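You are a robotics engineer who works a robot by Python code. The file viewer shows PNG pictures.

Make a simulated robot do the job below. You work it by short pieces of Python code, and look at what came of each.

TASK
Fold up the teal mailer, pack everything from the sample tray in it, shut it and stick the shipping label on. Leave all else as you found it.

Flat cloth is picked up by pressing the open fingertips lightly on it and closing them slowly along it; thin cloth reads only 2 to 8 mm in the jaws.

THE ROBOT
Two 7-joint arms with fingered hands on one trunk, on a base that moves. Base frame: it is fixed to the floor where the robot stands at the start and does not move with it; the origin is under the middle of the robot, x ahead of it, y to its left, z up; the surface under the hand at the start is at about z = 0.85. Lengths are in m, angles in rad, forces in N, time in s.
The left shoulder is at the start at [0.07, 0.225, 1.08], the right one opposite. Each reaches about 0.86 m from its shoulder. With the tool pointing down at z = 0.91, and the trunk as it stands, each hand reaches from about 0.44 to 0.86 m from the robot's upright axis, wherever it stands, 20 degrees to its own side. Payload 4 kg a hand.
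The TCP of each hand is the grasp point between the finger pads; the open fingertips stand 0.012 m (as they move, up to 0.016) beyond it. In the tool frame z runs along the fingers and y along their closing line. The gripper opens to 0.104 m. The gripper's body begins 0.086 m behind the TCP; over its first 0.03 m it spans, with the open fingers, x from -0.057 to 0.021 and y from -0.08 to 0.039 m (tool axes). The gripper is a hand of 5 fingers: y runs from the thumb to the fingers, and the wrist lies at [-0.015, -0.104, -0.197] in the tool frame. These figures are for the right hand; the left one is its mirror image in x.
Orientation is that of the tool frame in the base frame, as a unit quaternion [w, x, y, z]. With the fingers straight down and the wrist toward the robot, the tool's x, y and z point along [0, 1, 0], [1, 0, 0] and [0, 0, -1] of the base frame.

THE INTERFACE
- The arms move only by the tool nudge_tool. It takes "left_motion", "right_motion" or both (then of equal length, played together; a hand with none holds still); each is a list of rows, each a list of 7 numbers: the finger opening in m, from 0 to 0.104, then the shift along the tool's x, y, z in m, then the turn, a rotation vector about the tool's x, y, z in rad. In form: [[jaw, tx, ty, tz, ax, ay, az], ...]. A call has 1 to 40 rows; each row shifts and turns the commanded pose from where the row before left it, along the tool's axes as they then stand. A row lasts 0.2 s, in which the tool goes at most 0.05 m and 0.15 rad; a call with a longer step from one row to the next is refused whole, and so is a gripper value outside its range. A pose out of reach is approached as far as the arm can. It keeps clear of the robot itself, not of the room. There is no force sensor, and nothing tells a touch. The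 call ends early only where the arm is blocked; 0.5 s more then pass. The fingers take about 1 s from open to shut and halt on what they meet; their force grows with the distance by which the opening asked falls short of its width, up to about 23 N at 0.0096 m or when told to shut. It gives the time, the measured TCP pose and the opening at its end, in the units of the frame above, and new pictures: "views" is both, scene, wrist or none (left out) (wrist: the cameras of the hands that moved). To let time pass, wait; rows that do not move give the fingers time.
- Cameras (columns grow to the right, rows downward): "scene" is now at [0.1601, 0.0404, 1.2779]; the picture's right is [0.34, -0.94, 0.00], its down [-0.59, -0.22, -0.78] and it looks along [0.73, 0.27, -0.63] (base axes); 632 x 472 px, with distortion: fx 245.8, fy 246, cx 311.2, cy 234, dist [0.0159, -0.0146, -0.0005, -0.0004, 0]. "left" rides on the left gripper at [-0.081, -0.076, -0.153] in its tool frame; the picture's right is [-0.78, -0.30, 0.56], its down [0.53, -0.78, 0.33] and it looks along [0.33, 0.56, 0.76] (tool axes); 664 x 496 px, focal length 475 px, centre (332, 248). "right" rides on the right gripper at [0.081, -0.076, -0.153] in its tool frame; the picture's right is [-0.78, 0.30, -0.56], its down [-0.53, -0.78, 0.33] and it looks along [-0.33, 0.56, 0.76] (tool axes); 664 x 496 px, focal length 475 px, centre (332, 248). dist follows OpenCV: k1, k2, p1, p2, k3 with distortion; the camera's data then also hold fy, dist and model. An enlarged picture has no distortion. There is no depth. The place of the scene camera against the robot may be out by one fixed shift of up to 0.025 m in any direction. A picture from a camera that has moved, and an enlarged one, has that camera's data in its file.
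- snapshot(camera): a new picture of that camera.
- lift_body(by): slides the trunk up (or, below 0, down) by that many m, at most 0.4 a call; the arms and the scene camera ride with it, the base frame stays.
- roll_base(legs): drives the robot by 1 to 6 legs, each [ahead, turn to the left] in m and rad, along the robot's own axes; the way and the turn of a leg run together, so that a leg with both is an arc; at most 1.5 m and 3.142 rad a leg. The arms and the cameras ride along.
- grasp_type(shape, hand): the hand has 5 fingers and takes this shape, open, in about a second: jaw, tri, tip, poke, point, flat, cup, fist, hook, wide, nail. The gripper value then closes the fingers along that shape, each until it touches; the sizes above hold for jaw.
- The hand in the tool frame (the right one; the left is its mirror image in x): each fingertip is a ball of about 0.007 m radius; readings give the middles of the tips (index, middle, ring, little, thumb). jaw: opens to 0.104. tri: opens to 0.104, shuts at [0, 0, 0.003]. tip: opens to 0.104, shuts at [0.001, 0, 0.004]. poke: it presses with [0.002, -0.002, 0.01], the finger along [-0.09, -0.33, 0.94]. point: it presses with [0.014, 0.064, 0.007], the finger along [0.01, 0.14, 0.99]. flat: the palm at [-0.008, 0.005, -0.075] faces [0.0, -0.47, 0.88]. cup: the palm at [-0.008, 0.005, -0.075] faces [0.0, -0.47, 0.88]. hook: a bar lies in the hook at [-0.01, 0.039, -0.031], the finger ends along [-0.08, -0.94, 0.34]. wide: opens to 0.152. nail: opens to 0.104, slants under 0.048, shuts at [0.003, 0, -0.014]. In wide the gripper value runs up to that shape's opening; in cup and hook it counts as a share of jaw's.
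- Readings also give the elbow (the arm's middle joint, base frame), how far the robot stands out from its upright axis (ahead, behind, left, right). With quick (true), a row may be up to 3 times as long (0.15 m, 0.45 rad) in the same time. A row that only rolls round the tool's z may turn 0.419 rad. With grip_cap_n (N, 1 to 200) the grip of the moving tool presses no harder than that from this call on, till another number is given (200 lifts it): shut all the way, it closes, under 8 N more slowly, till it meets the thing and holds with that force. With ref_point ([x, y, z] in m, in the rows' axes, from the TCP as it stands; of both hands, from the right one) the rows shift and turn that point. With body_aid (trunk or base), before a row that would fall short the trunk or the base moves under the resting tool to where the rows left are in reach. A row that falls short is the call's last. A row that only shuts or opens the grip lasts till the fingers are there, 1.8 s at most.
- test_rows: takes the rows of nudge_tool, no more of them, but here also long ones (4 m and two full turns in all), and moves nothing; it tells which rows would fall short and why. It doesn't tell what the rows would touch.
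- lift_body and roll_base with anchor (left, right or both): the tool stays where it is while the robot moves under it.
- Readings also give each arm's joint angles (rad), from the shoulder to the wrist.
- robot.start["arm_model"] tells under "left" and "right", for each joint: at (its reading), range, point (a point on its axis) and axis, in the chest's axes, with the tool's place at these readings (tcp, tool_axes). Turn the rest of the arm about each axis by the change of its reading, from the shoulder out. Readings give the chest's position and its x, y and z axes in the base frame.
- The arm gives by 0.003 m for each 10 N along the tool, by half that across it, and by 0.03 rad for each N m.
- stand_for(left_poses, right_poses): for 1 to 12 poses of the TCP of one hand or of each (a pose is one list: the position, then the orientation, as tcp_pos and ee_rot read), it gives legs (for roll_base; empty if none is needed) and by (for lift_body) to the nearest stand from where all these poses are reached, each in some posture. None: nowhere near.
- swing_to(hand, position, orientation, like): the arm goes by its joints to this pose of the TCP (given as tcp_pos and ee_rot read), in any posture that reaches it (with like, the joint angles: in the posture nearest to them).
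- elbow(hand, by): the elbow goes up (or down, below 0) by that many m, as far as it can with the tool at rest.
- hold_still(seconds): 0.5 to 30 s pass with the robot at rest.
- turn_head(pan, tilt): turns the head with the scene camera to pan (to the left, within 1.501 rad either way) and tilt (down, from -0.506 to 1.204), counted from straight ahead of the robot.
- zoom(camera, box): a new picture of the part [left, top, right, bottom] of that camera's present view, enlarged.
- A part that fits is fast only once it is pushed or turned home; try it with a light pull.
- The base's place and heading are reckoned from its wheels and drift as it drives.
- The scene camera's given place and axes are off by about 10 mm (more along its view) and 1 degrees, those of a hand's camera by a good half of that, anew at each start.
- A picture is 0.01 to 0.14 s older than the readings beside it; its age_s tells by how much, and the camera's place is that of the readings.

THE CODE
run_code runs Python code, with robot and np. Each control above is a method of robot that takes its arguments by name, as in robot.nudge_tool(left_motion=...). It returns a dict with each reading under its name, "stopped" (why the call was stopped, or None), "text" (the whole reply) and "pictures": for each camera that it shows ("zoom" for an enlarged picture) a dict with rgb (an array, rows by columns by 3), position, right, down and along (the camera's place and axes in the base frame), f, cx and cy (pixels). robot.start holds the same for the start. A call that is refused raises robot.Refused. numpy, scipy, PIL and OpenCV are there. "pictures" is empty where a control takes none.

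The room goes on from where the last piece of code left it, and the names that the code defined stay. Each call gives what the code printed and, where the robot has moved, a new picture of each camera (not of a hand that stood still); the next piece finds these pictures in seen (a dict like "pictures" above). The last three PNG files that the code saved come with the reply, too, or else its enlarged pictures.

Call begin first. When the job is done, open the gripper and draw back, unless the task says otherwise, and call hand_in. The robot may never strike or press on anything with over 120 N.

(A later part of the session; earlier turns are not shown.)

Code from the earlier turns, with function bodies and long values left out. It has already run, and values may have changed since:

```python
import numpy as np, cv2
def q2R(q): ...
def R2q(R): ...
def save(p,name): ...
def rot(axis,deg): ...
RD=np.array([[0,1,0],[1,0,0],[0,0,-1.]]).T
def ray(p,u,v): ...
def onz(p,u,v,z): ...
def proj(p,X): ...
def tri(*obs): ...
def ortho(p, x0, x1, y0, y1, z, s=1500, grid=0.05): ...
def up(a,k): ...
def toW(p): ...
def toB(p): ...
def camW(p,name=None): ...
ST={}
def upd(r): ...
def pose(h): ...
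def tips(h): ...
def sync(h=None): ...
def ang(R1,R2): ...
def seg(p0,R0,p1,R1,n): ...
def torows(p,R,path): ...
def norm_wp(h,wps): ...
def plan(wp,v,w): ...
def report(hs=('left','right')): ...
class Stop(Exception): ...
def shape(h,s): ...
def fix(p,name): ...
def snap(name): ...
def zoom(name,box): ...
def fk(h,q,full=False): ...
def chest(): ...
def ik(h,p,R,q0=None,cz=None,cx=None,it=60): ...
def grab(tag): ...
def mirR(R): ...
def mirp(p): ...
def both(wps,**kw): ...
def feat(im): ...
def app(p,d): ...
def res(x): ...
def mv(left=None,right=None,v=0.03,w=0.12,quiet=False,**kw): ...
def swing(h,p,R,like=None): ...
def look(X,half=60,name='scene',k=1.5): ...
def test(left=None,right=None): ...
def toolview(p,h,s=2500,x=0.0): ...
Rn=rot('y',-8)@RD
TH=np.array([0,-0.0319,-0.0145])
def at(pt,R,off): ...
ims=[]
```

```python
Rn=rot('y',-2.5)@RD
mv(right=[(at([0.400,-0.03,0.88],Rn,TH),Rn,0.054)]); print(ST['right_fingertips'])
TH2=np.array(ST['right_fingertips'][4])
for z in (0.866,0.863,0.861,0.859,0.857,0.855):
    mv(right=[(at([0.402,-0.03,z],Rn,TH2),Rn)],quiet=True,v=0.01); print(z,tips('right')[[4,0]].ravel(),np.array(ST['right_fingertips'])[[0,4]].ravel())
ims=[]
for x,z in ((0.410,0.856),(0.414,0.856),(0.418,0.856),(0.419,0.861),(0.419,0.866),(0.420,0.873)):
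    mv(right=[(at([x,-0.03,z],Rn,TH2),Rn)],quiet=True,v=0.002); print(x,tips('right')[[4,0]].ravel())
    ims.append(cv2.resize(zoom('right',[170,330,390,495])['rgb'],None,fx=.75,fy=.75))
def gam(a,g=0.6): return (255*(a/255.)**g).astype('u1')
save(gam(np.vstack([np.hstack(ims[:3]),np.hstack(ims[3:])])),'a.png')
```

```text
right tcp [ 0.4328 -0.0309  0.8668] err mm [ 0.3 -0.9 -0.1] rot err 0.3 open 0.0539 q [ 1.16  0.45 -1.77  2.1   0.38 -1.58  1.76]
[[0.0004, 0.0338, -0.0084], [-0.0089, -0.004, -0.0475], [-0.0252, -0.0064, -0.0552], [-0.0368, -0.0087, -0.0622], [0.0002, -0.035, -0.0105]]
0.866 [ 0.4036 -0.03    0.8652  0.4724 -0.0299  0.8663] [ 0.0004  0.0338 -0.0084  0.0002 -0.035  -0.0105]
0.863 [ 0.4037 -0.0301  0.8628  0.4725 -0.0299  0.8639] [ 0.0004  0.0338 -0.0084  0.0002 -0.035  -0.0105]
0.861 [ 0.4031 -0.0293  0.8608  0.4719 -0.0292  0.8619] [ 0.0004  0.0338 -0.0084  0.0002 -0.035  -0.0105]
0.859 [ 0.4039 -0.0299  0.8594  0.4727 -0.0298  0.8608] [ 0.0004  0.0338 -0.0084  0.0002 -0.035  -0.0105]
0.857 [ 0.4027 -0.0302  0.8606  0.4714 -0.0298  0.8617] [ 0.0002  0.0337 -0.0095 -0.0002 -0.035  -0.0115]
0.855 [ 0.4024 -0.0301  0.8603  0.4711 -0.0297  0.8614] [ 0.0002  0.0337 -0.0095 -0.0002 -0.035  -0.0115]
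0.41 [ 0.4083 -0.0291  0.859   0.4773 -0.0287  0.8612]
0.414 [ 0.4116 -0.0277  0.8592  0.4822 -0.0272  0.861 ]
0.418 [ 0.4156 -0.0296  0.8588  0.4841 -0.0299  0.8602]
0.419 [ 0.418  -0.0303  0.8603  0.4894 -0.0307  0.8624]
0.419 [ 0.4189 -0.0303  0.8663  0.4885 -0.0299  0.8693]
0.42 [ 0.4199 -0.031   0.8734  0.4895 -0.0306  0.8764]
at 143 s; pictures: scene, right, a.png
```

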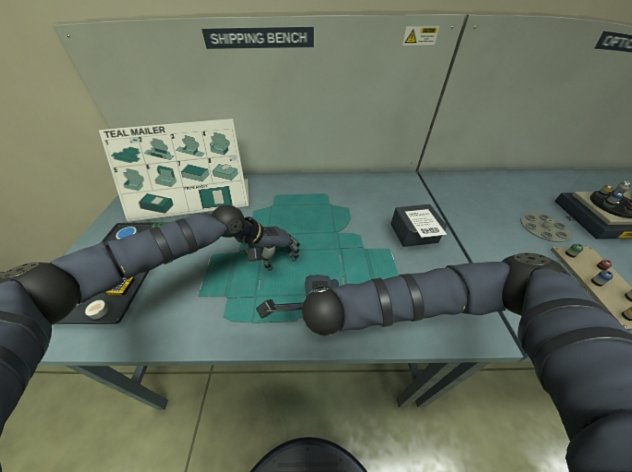

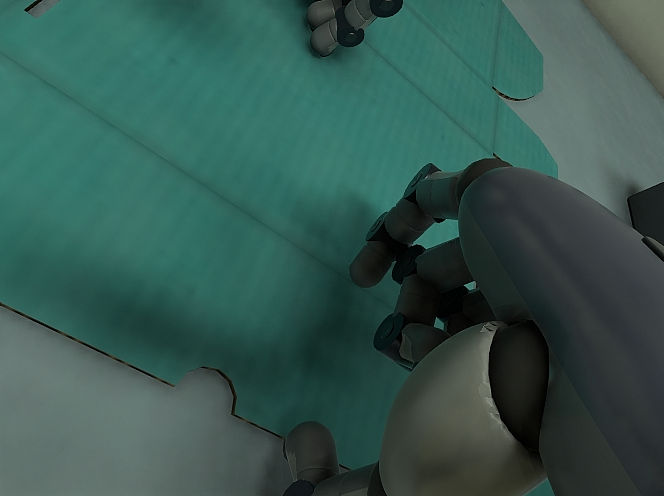

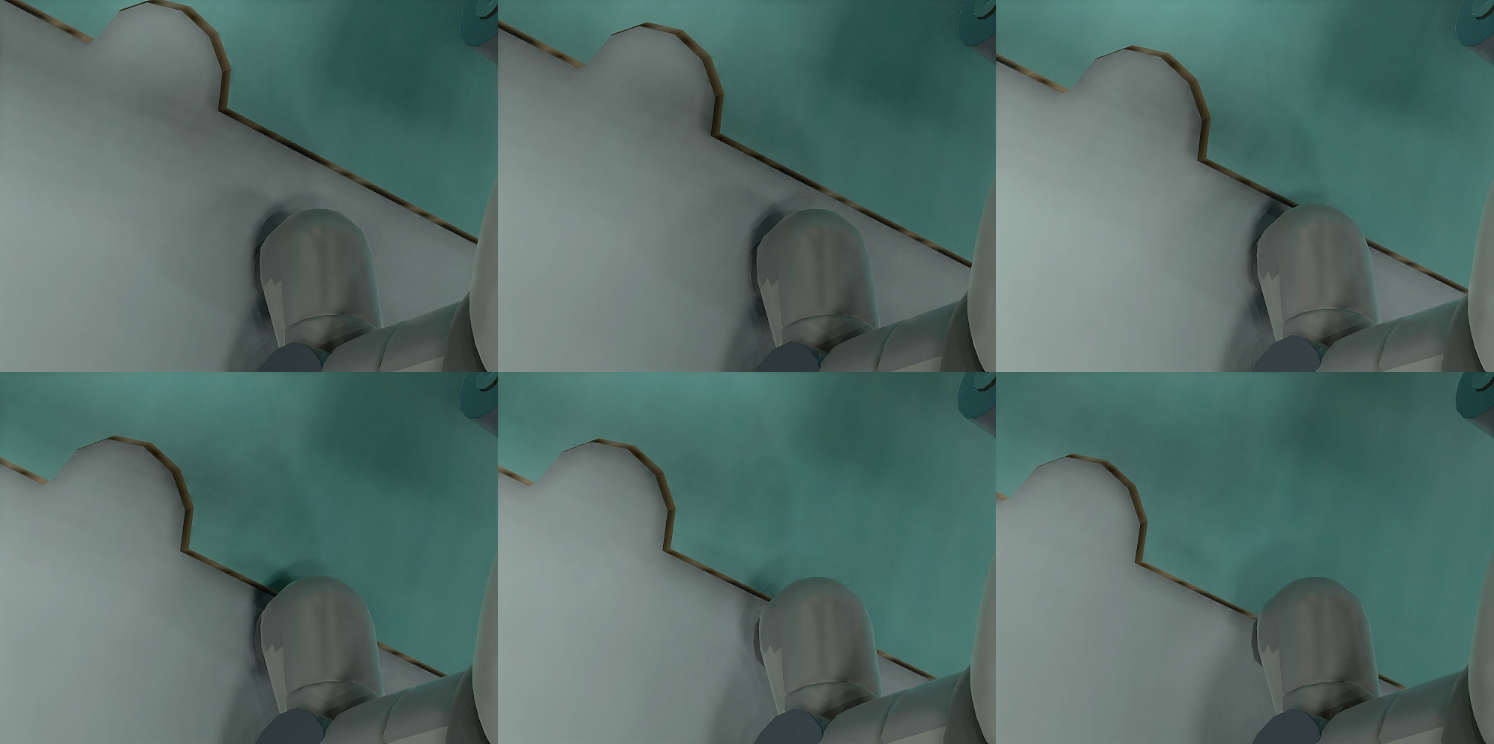

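```python
pr=snap('right'); pl=snap('left')
save(gam(ortho(pr,0.38,0.70,-0.2,0.2,0.853,s=2500,grid=0.02)),'a.png')
```

```text
at 143 s; pictures: a.png
```

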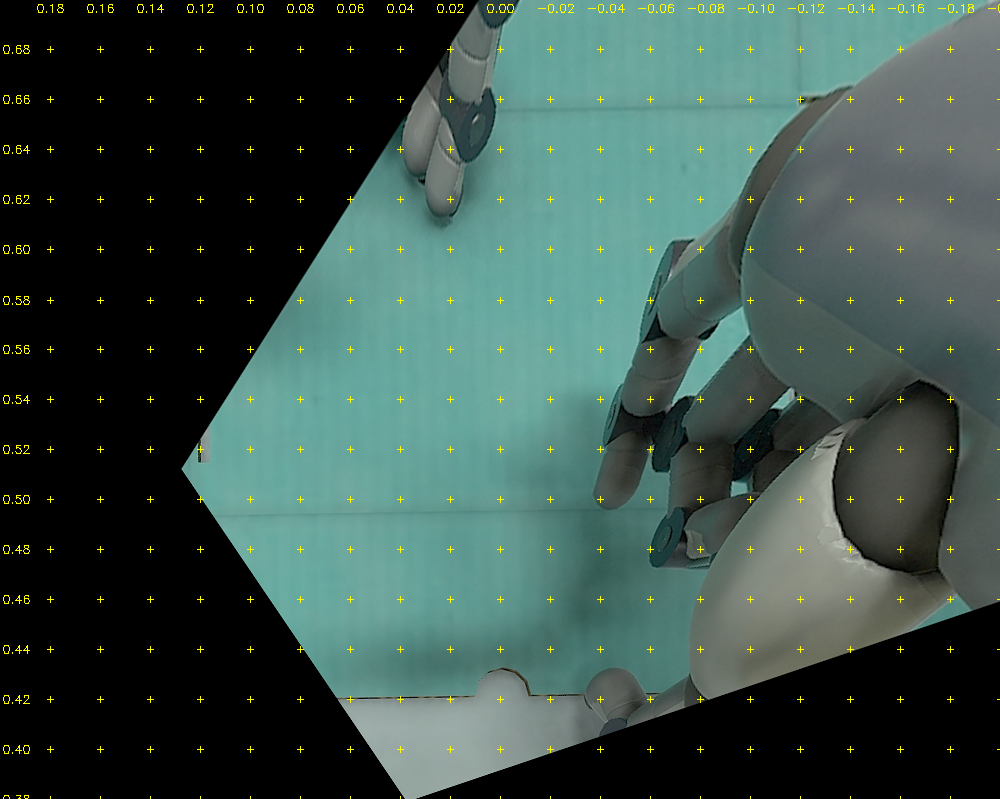

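```python
mv(left=[([0.60,0.06,0.92],None),([0.55,0.25,1.08],rot('z',-30)@RD)],right=[([0.43,-0.03,0.92],None),([0.50,-0.25,1.08],rot('z',30)@RD)])
r=upd(robot.roll_base(legs=[[-0.13,0]])); sync(); print(ST['robot x, y, heading'],chest()[0]); report()
both([([0.45,-0.25,1.08],rot('z',30)@RD,0.104)])
ps=zoom('scene',[150,150,470,330])
save(ortho(ps,0.30,1.0,-0.4,0.4,0.852,s=1300),'a.png')
```

```text
left tcp [0.5497 0.2501 1.0817] err mm [-0.3  0.1  1.7] rot err 0.1 open 0.0590 q [ 1.47  1.11 -1.3   1.88  1.43 -1.13  0.26]
right tcp [ 0.4995 -0.2505  1.081 ] err mm [-0.5 -0.5  1. ] rot err 0.3 open 0.0541 q [ 1.6   1.24 -1.46  2.07  1.44 -1.07  0.35]
[-0.0947, 0.1874, 0.235] [-0.1295 -0.0002  1.2326]
left tcp [0.4208 0.2504 1.0837] err mm [0. 0. 0.] rot err 0.0 open 0.0590 q [ 1.47  1.11 -1.3   1.88  1.43 -1.13  0.26]
right tcp [ 0.3717 -0.2493  1.0806] err mm [0. 0. 0.] rot err 0.0 open 0.0541 q [ 1.6   1.24 -1.46  2.07  1.44 -1.08  0.35]
left tcp [0.4515 0.2505 1.0777] err mm [ 1.5  0.5 -2.3] rot err 0.1 open 0.0968 q [ 1.46  1.04 -1.3   1.77  1.43 -1.12  0.21]
right tcp [ 0.451  -0.2508  1.0782] err mm [ 1.  -0.8 -1.8] rot err 0.2 open 0.0974 q [ 1.57  1.06 -1.44  1.77  1.47 -1.06  0.22]
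at 149 s; pictures: scene, right, left, a.png
```

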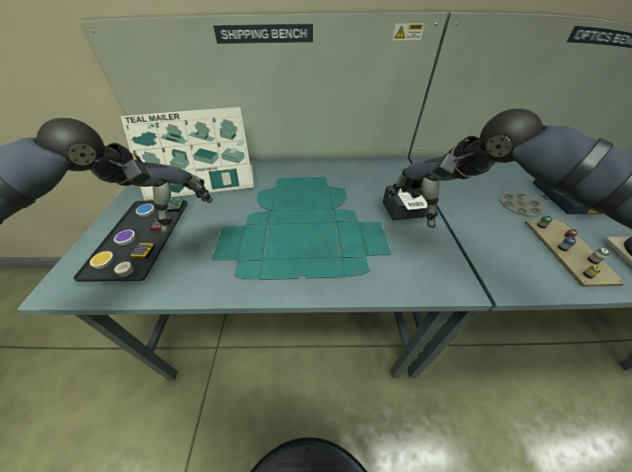

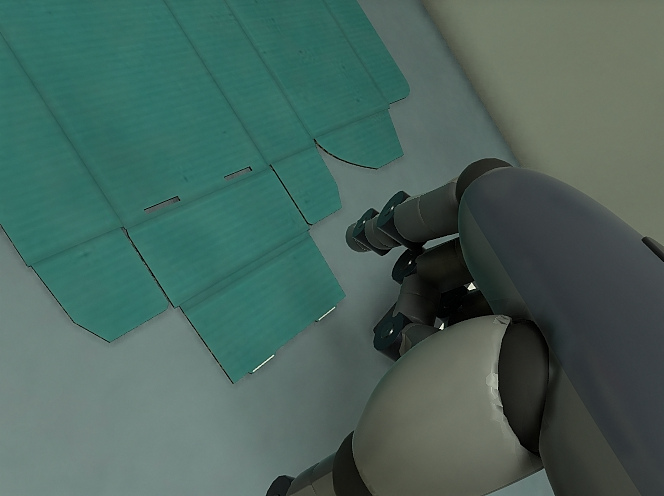

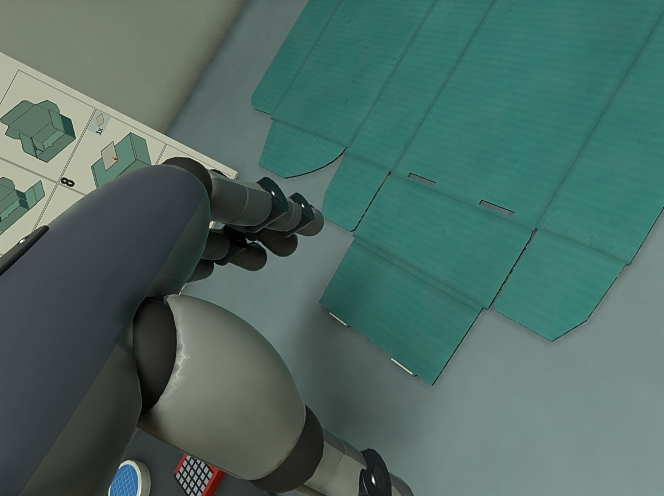

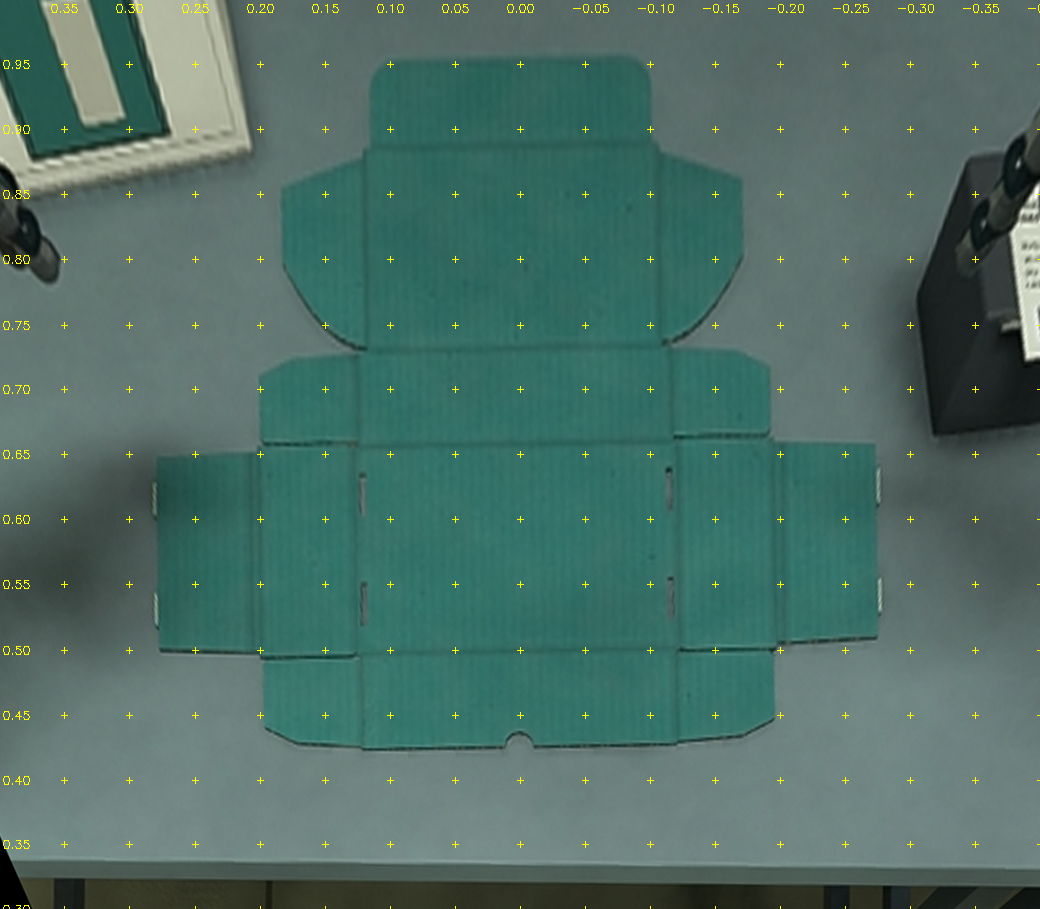

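```python
shape('right','jaw')
RR60=rot('z',60)@RD
both([([0.59,-0.09,0.95],RR60,0.05),([0.59,-0.085,0.875],RR60)])
both([([0.59,-0.085,0.8625],RR60)],v=0.004)
both([([0.455,-0.085,0.8625],RR60)],v=0.01)
mv(right=[([0.455,-0.085,0.92],None),([0.40,-0.25,1.0],rot('z',30)@RD)])
ps=zoom('scene',[150,170,470,370])
save(ortho(ps,0.25,0.9,-0.35,0.35,0.852,s=1300),'a.png')
```

```text
left tcp [0.5921 0.0855 0.8743] err mm [ 2.1  0.5 -0.7] rot err 0.2 open 0.0500 q [ 1.23  0.13 -1.21  0.45  1.67 -0.97 -0.97]
right tcp [ 0.5919 -0.0846  0.8767] err mm [1.9 0.4 1.7] rot err 0.2 open 0.0498 q [ 1.25  0.16 -1.31  0.49  1.76 -0.94 -0.94]
left tcp [0.5914 0.0828 0.8651] err mm [ 1.4 -2.2  2.6] rot err 0.1 open 0.0500 q [ 1.23  0.1  -1.19  0.38  1.68 -0.96 -1.02]
right tcp [ 0.5904 -0.0837  0.8647] err mm [0.4 1.3 2.2] rot err 0.2 open 0.0498 q [ 1.24  0.13 -1.3   0.42  1.77 -0.94 -0.99]
left tcp [0.4571 0.0835 0.8652] err mm [ 2.1 -1.5  2.7] rot err 0.4 open 0.0503 q [ 1.13  0.6  -1.42  1.44  1.4  -0.79 -0.29]
right tcp [ 0.4559 -0.0831  0.8645] err mm [0.9 1.9 2. ] rot err 0.3 open 0.0503 q [ 1.21  0.62 -1.55  1.45  1.46 -0.72 -0.26]
right tcp [ 0.4009 -0.2506  0.9993] err mm [ 0.9 -0.6 -0.7] rot err 0.2 open 0.0507 q [ 1.4   1.18 -1.48  1.97  1.28 -0.92  0.34]
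at 162 s; pictures: scene, right, left, a.png
```

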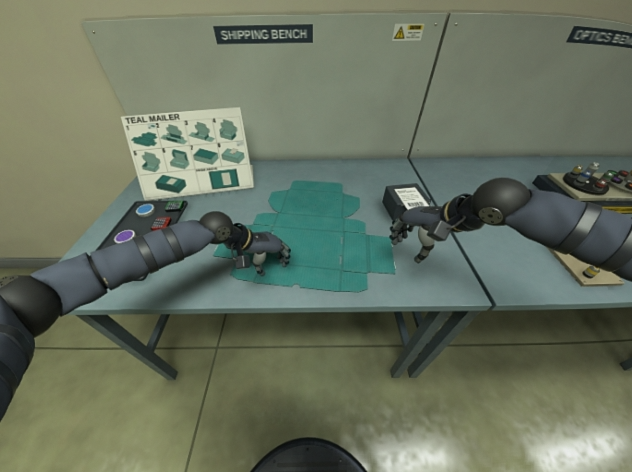

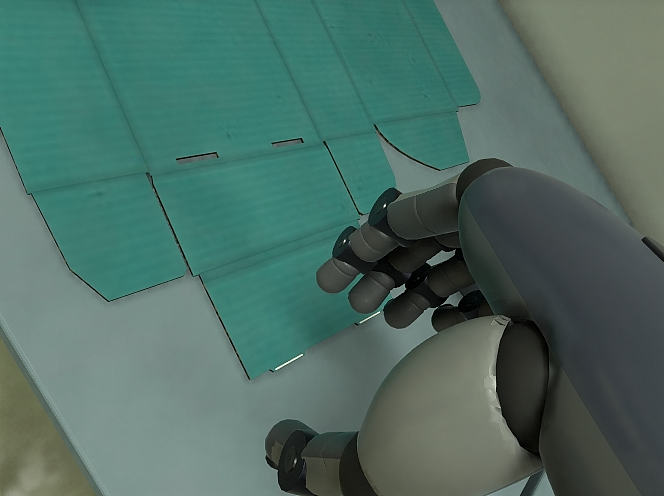

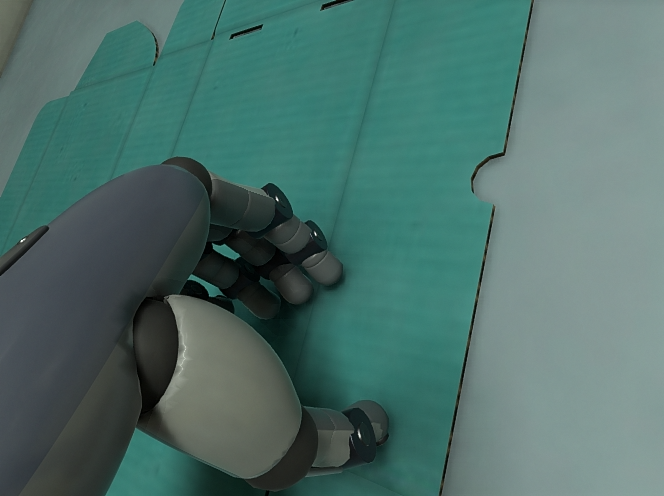

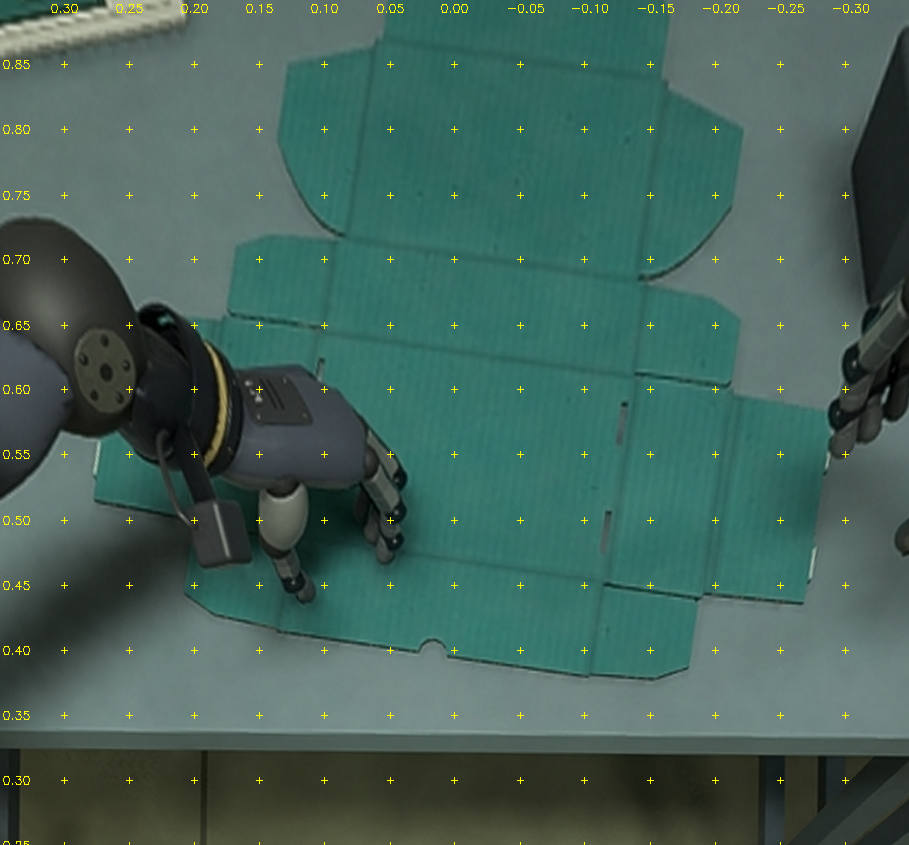

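```python
src5=r'''
def T(R=np.eye(3),t=(0,0,0)):
    M=np.eye(4);M[:3,:3]=R;M[:3,3]=t;return M
BOX=dict(x=0.571,y=0.001,yaw=0.,z=0.852,pitch=0.,roll=0.)
ANG={}
def BT(b=None):
    b=b or BOX; return T(rot('z',b['yaw'])@rot('y',b.get('pitch',0))@rot('x',b.get('roll',0)),(b['x'],b['y'],b['z']))
def b2w(p,b=None): return (BT(b)@np.r_[p,1])[:3]
def w2b(p,b=None): return (np.linalg.inv(BT(b))@np.r_[p,1])[:3]
def panels(A=None,b=None):
    A=ANG if A is None else A; g=lambda k:A.get(k,0.); out={}; B=BT(b)
    def add(n,M,poly): out[n]=np.array([(M@[x,y,0,1])[:3] for x,y in poly])
    def rect(l,w,w2=None): w2=w2 or w; return [(0,-w),(l,-w2),(l,w2),(0,w)]
    def child(M,t,yaw,a): return M@T(rot('z',yaw),t)@T(rot('y',-a))
    add('base',B,[(-.08,-.124),(.08,-.124),(.08,.124),(-.08,.124)])
    ear=[(0,.003),(.071,.003),(.075,.007),(.075,.055),(.05,.067),(0,.070)]
    F=child(B,(-.08,0,0),180,g('F')); add('F',F,rect(.072,.121))
    K=child(B,(.08,0,0),0,g('B')); add('B',K,rect(.073,.121))
    for n,M,s in (('FR',F,1),('FL',F,-1),('BL',K,1),('BR',K,-1)):
        add(n,child(M,(0,s*.121,0),90*s,g(n)),[(t,-s*u) for t,u in ear])
    L=child(K,(.073,0,0),0,g('lid')); add('lid',L,rect(.156,.113))
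    add('tuck',child(L,(.156,0,0),0,g('tuck')),[(0,-.108),(.05,-.108),(.062,-.102),(.067,-.09),(.067,.09),(.062,.102),(.05,.108),(0,.108)])
    dust=[(0,.002),(.022,.012),(.045,.037),(.064,.068),(.064,.127),(0,.149)]
    for n,s in (('DL',1),('DR',-1)):
        add(n,child(L,(0,s*.113,0),90*s,g(n)),[(t,-s*u) for t,u in dust])
    for n,s in (('L',1),('R',-1)):
        O=child(B,(0,s*.124,0),90*s,g('S'+n)); add('S'+n,O,rect(.073,.081))
        P=child(O,(.073,0,0),0,g('I'+n)/2); add('P'+n,P,rect(.007,.077))
        I=child(P,(.007,0,0),0,g('I'+n)/2); add('I'+n,I,[(0,-.077),(.071,-.074),(.071,-.056),(.075,-.054),(.075,-.03),(.071,-.028),(.071,.028),(.075,.03),(.075,.054),(.071,.056),(.071,.074),(0,.077)])
    return out
def overlay(p,A=None,b=None,k=1.5,only=None,g=0.75):
    im=up(gam(p['rgb'],g),k).copy()
    for n,poly in panels(A,b).items():
        if only and n not in only: continue
        if ((poly-p['position'])@p['along']).min()<0.02: continue
        uv=proj(p,poly)*k
        cv2.polylines(im,[np.round(uv*8).astype(np.int32)],True,(255,60,60),1,cv2.LINE_AA,3)
    return im
def gam(a,g=0.6): return (255*(a/255.)**g).astype('u1')
def at(pt,R,off): return np.array(pt,float)-R@np.array(off,float)
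def hoff(h,off): return np.array(off,float)*([-1,1,1] if h=='left' else [1,1,1])
POKE=np.array([0.002,0.001,0.003]); POINT=np.array([0.0138,0.0618,0.0])
'''
open('h4.py','w').write(src5); exec(src5)
mv(left=[([0.455,0.085,0.92],None),([0.40,0.25,1.0],rot('z',-30)@RD)])
r=upd(robot.roll_base(legs=[[0.07,0]])); sync(); print(chest()[0])
shape('left','poke');shape('right','poke')
ps=zoom('scene',[170,160,450,370])
BOX.update(x=0.547,y=-0.004,yaw=-8)
save(overlay(ps),'a.png')
save(ortho(ps,0.3,0.95,-0.35,0.35,0.853,s=1300),'b.png')
```

```text
left tcp [0.4005 0.2514 0.9985] err mm [ 0.5  1.4 -1.5] rot err 0.5 open 0.0510 q [ 1.26  1.17 -1.31  1.96  1.27 -0.96  0.3 ]
[-0.0572 -0.0002  1.2325]
at 169 s; pictures: scene, right, left, a.png, b.png
```

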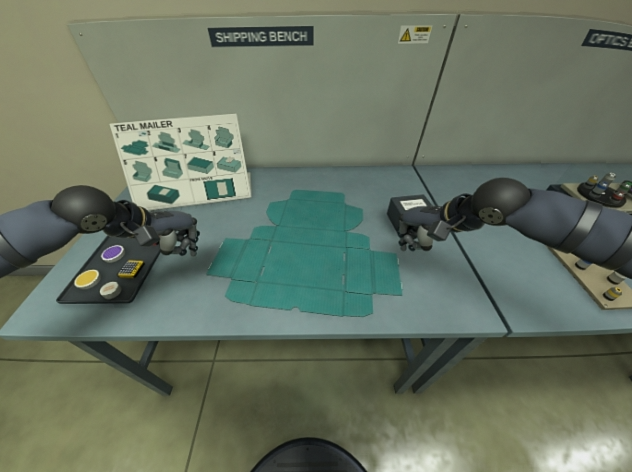

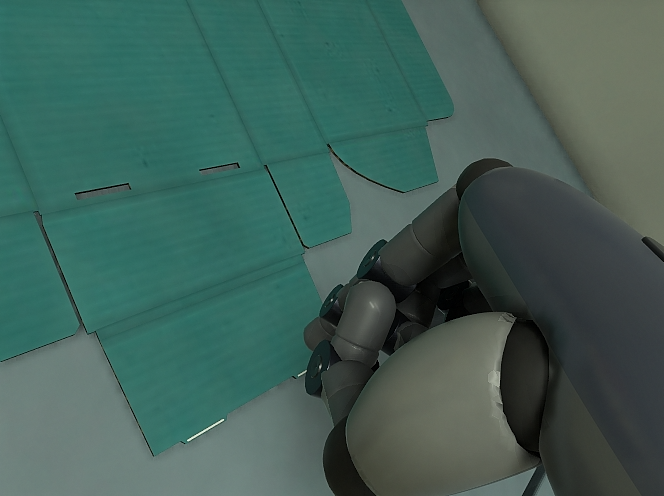

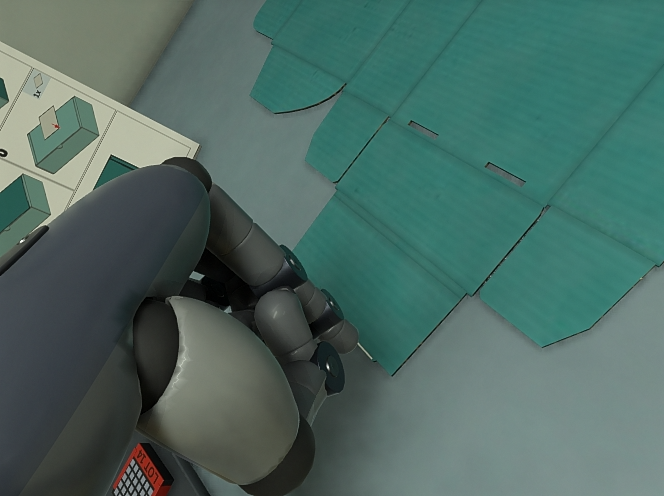

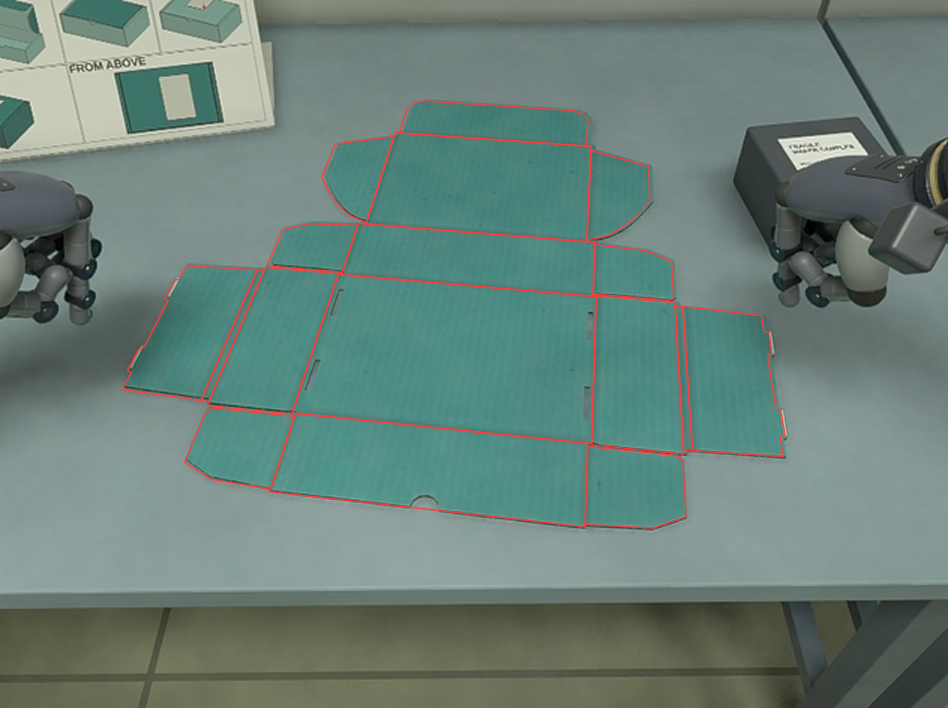

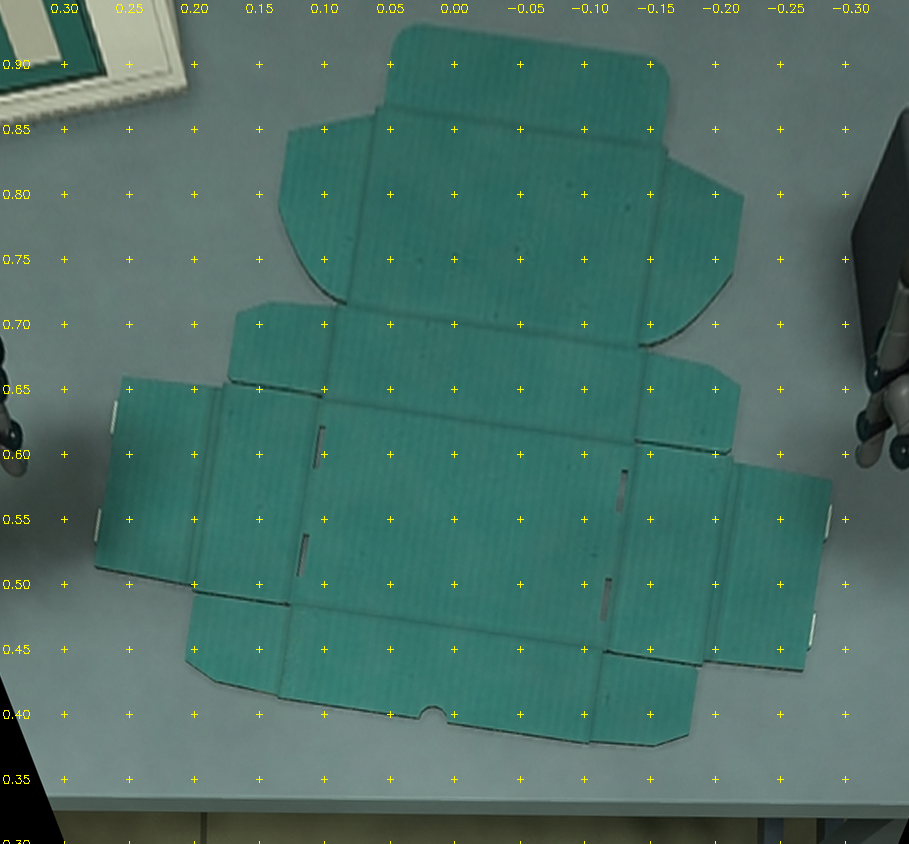

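```python
Rr=rot('z',15)@RD; Rl=mirR(Rr)
def pk(h,pt,R): return (at(pt,R,hoff(h,POKE)),R)
L=[pk('left',[0.675,0.228,0.93],Rl),pk('left',[0.675,0.228,0.87],Rl)]; R_=[pk('right',[0.612,-0.246,0.93],Rr),pk('right',[0.612,-0.246,0.87],Rr)]
print(test(left=L,right=R_))
mv(left=L,right=R_)
mv(left=[pk('left',[0.675,0.228,0.857],Rl)],right=[pk('right',[0.612,-0.246,0.857],Rr)],v=0.005)
mv(left=[pk('left',[0.595,0.236,0.857],Rl)],right=[pk('right',[0.595,-0.242,0.857],Rr)],v=0.008)
ps=zoom('scene',[170,160,450,370]);save(ortho(ps,0.3,0.95,-0.35,0.35,0.853,s=1300),'b.png')
```

```text
['every row is in reach']
left tcp [0.6739 0.2298 0.8704] err mm [-0.6 -0.4 -2.6] rot err 0.2 open 0.0000 q [ 1.19  0.52 -1.35  0.92  1.18 -0.75  0.18]
right tcp [ 0.611  -0.247   0.8744] err mm [-0.6  1.1  1.4] rot err 0.3 open 0.0000 q [ 1.26  0.76 -1.58  1.32  1.1  -0.7   0.51]
left tcp [0.6747 0.2298 0.8613] err mm [ 0.2 -0.4  1.3] rot err 0.2 open 0.0000 q [ 1.18  0.5  -1.35  0.9   1.18 -0.74  0.17]
right tcp [ 0.6116 -0.2474  0.8608] err mm [0.1 0.8 0.8] rot err 0.3 open 0.0000 q [ 1.24  0.74 -1.58  1.29  1.09 -0.68  0.5 ]
left tcp [0.5966 0.2369 0.8602] err mm [ 2.  -1.3  0.2] rot err 0.2 open 0.0000 q [ 1.11  0.76 -1.39  1.38  0.97 -0.78  0.5 ]
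right tcp [ 0.5948 -0.2444  0.8607] err mm [ 0.3 -0.2  0.7] rot err 0.4 open 0.0000 q [ 1.23  0.78 -1.58  1.38  1.03 -0.7   0.57]
at 175 s; pictures: scene, right, left, b.png
```

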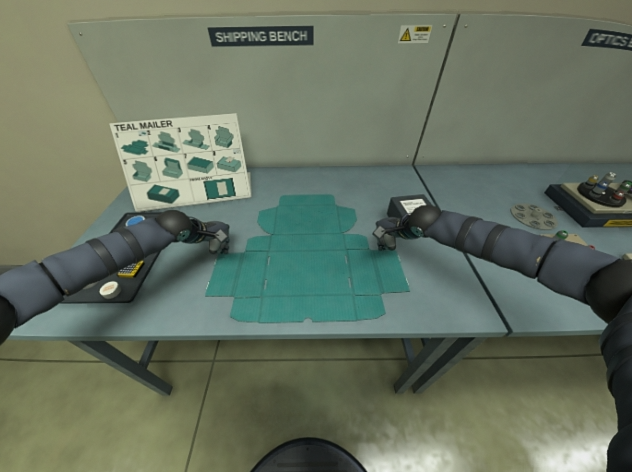

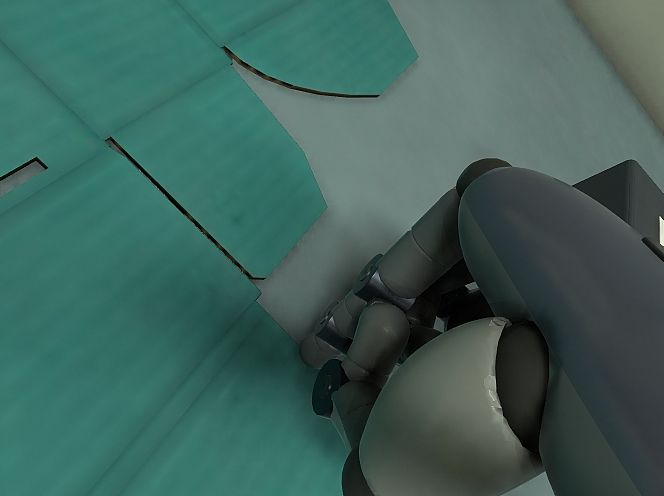

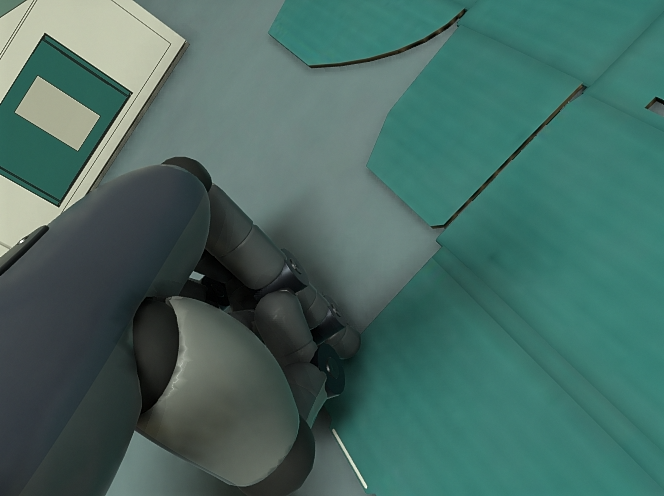

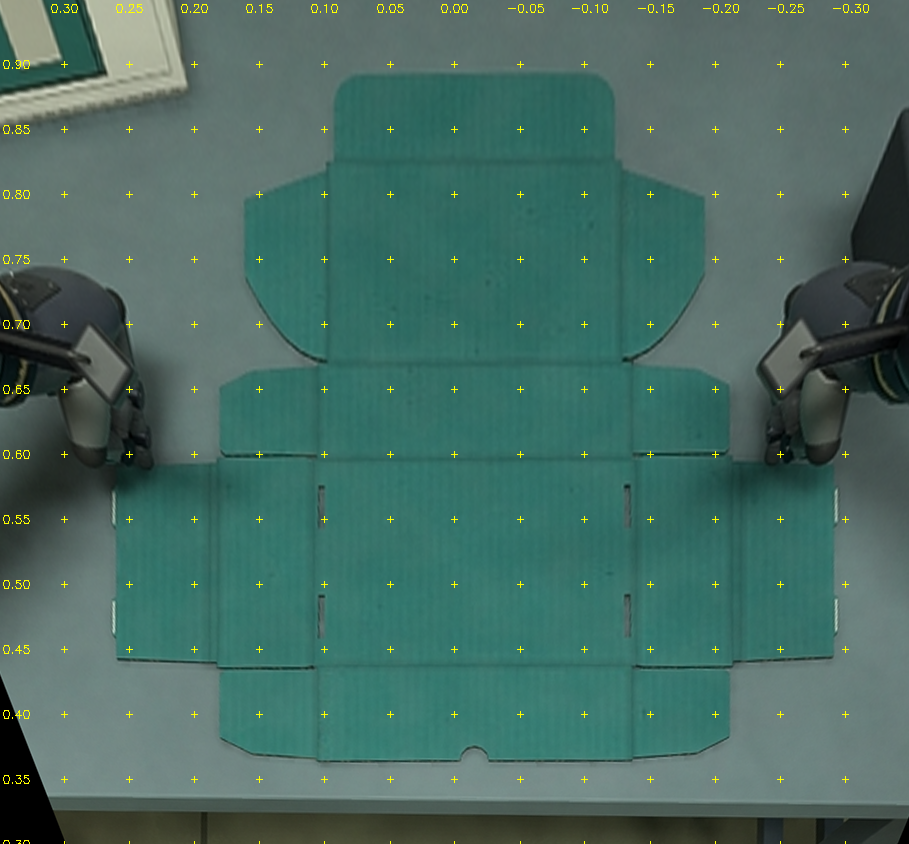

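```python
mv(left=[pk('left',[0.510,0.232,0.857],Rl)],right=[pk('right',[0.510,-0.246,0.857],Rr)],v=0.01)
mv(left=[pk('left',[0.515,0.232,0.86],Rl),pk('left',[0.515,0.25,0.98],Rl)],right=[pk('right',[0.515,-0.246,0.86],Rr),pk('right',[0.515,-0.25,0.98],Rr)],quiet=True)
r=upd(robot.roll_base(legs=[[-0.10,0]])); sync(); print(chest()[0])
BOX.update(x=0.432,y=-0.015,yaw=0)
ps=zoom('scene',[170,160,450,370]);save(overlay(ps),'a.png')
```

```text
left tcp [0.51   0.2331 0.8629] err mm [ 0.5 -1.1  2.9] rot err 0.3 open 0.0000 q [ 1.01  0.95 -1.37  1.75  0.77 -0.85  0.74]
right tcp [ 0.5099 -0.2483  0.8609] err mm [ 0.3 -0.1  0.9] rot err 0.3 open 0.0000 q [ 1.16  0.98 -1.58  1.74  0.8  -0.76  0.82]
[-0.1593 -0.0007  1.2331]
at 181 s; pictures: scene, right, left, a.png
```

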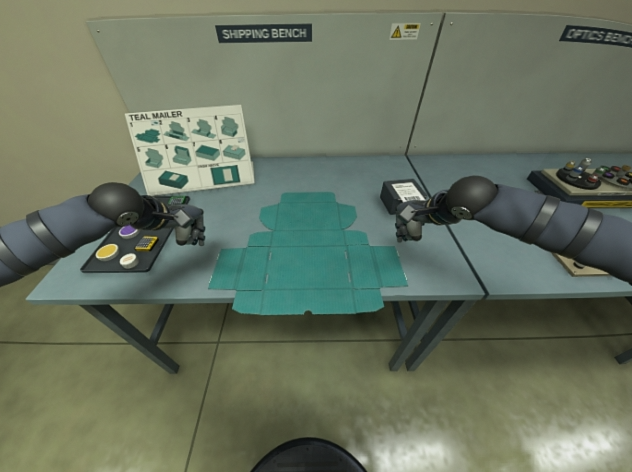

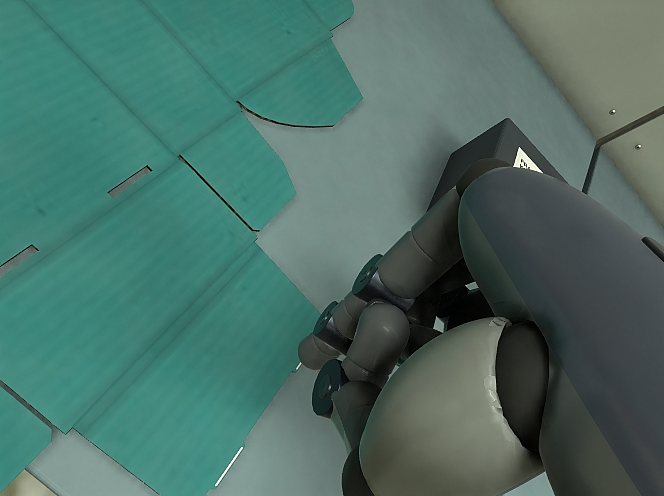

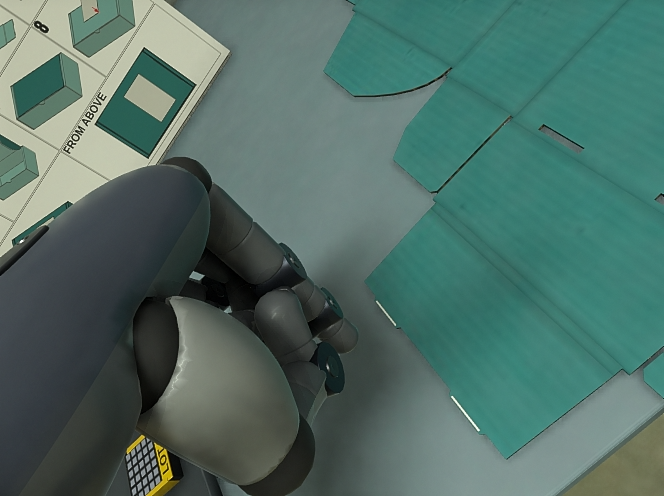

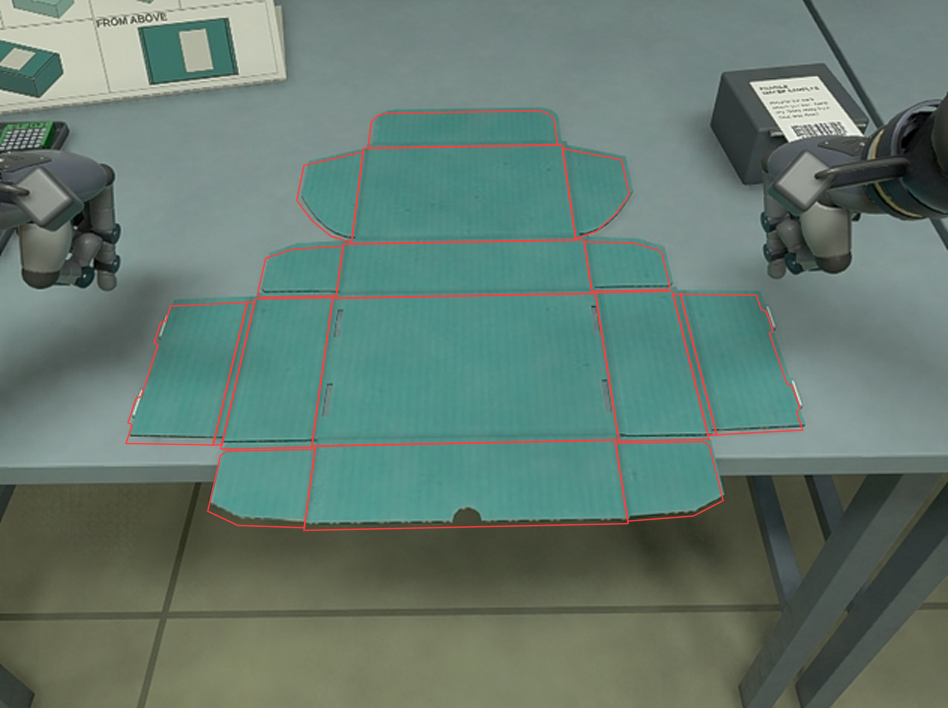

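```python
BOX.update(x=0.436,y=-0.015,yaw=0)
shape('left','jaw');shape('right','point')
RL=rot('z',-75)@RD
Rp=rot('z',40)@rot('y',-35)@RD
def pt(h,p,R): return (at(p,R,hoff(h,POINT)),R)
def arcF(th,r,y):
    t=np.radians(th); return b2w([-0.08-r*np.cos(t)-0.0085*np.sin(t),y,r*np.sin(t)-0.0085*np.cos(t)])
L=[([0.475,0.04,0.95],RL,0.07),([0.475,0.03,0.875],RL)]
R_=[pt('right',[0.27,-0.12,0.97],Rp),pt('right',[0.255,-0.08,0.90],Rp),pt('right',[0.255,-0.075,0.825],Rp),pt('right',[0.295,-0.055,0.825],Rp)]
print(test(left=L),test(right=R_))
mv(left=L); mv(left=[([0.475,0.03,0.862],RL)],v=0.005)
mv(right=R_)
```

```text
['every row is in reach'] ['every row is in reach']
left tcp [0.4765 0.0307 0.8748] err mm [ 1.5  0.7 -0.2] rot err 0.3 open 0.0707 q [ 1.16  0.31 -1.3   0.99  1.63 -0.99 -0.82]
left tcp [0.4774 0.0285 0.8638] err mm [ 2.4 -1.5  1.8] rot err 0.3 open 0.0700 q [ 1.14  0.3  -1.29  0.96  1.63 -0.98 -0.84]
right tcp [ 0.2692 -0.0984  0.7871] err mm [ 4.1 -0.2 -2.5] rot err 0.4 open 0.0000 q [ 0.32  0.92 -1.26  1.9  -1.16 -0.37  1.9 ]
at 191 s; pictures: scene, right, left
```

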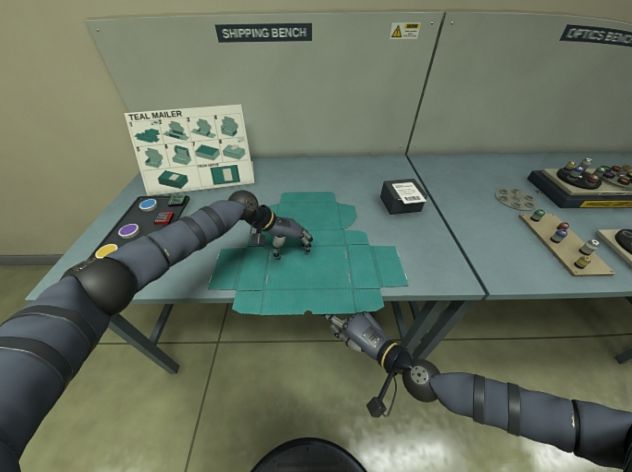

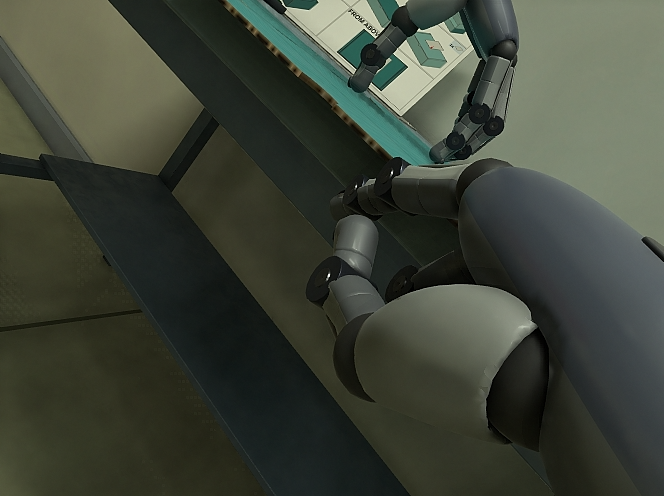

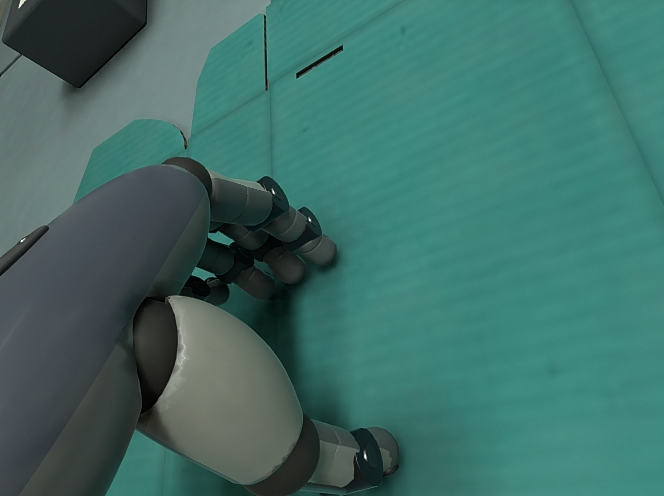

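```python
Rp2=rot('z',25)@rot('y',-40)@RD
mv(right=[pt('right',arcF(th,r,-0.04),R) for th,r,R in ((0,0.062,Rp),(20,0.06,Rp),(40,0.058,Rp2),(60,0.055,Rp2),(75,0.055,Rp2),(90,0.055,Rp2))],v=0.01)
ANG['F']=90
def zs(): return look(b2w([0,0,0.03]),half=115)
save(overlay(zs()),'a.png')
mv(right=[pt('right',arcF(90,0.055,-0.04)+[-0.08,-0.02,0],Rp2)],v=0.015)
p1=zs();save(overlay(p1),'b.png')
```

```text
right tcp [ 0.3106 -0.0897  0.8637] err mm [ 0.2 -2.2 -3.6] rot err 0.2 open 0.0961 q [ 0.4   0.87 -1.26  2.07 -0.81 -0.73  1.61]
right tcp [ 0.232  -0.1088  0.865 ] err mm [ 1.5 -1.3 -2.3] rot err 0.2 open 0.0961 q [ 0.23  1.   -1.31  2.23 -1.03 -0.83  1.71]
at 196 s; pictures: scene, right, a.png, b.png
```

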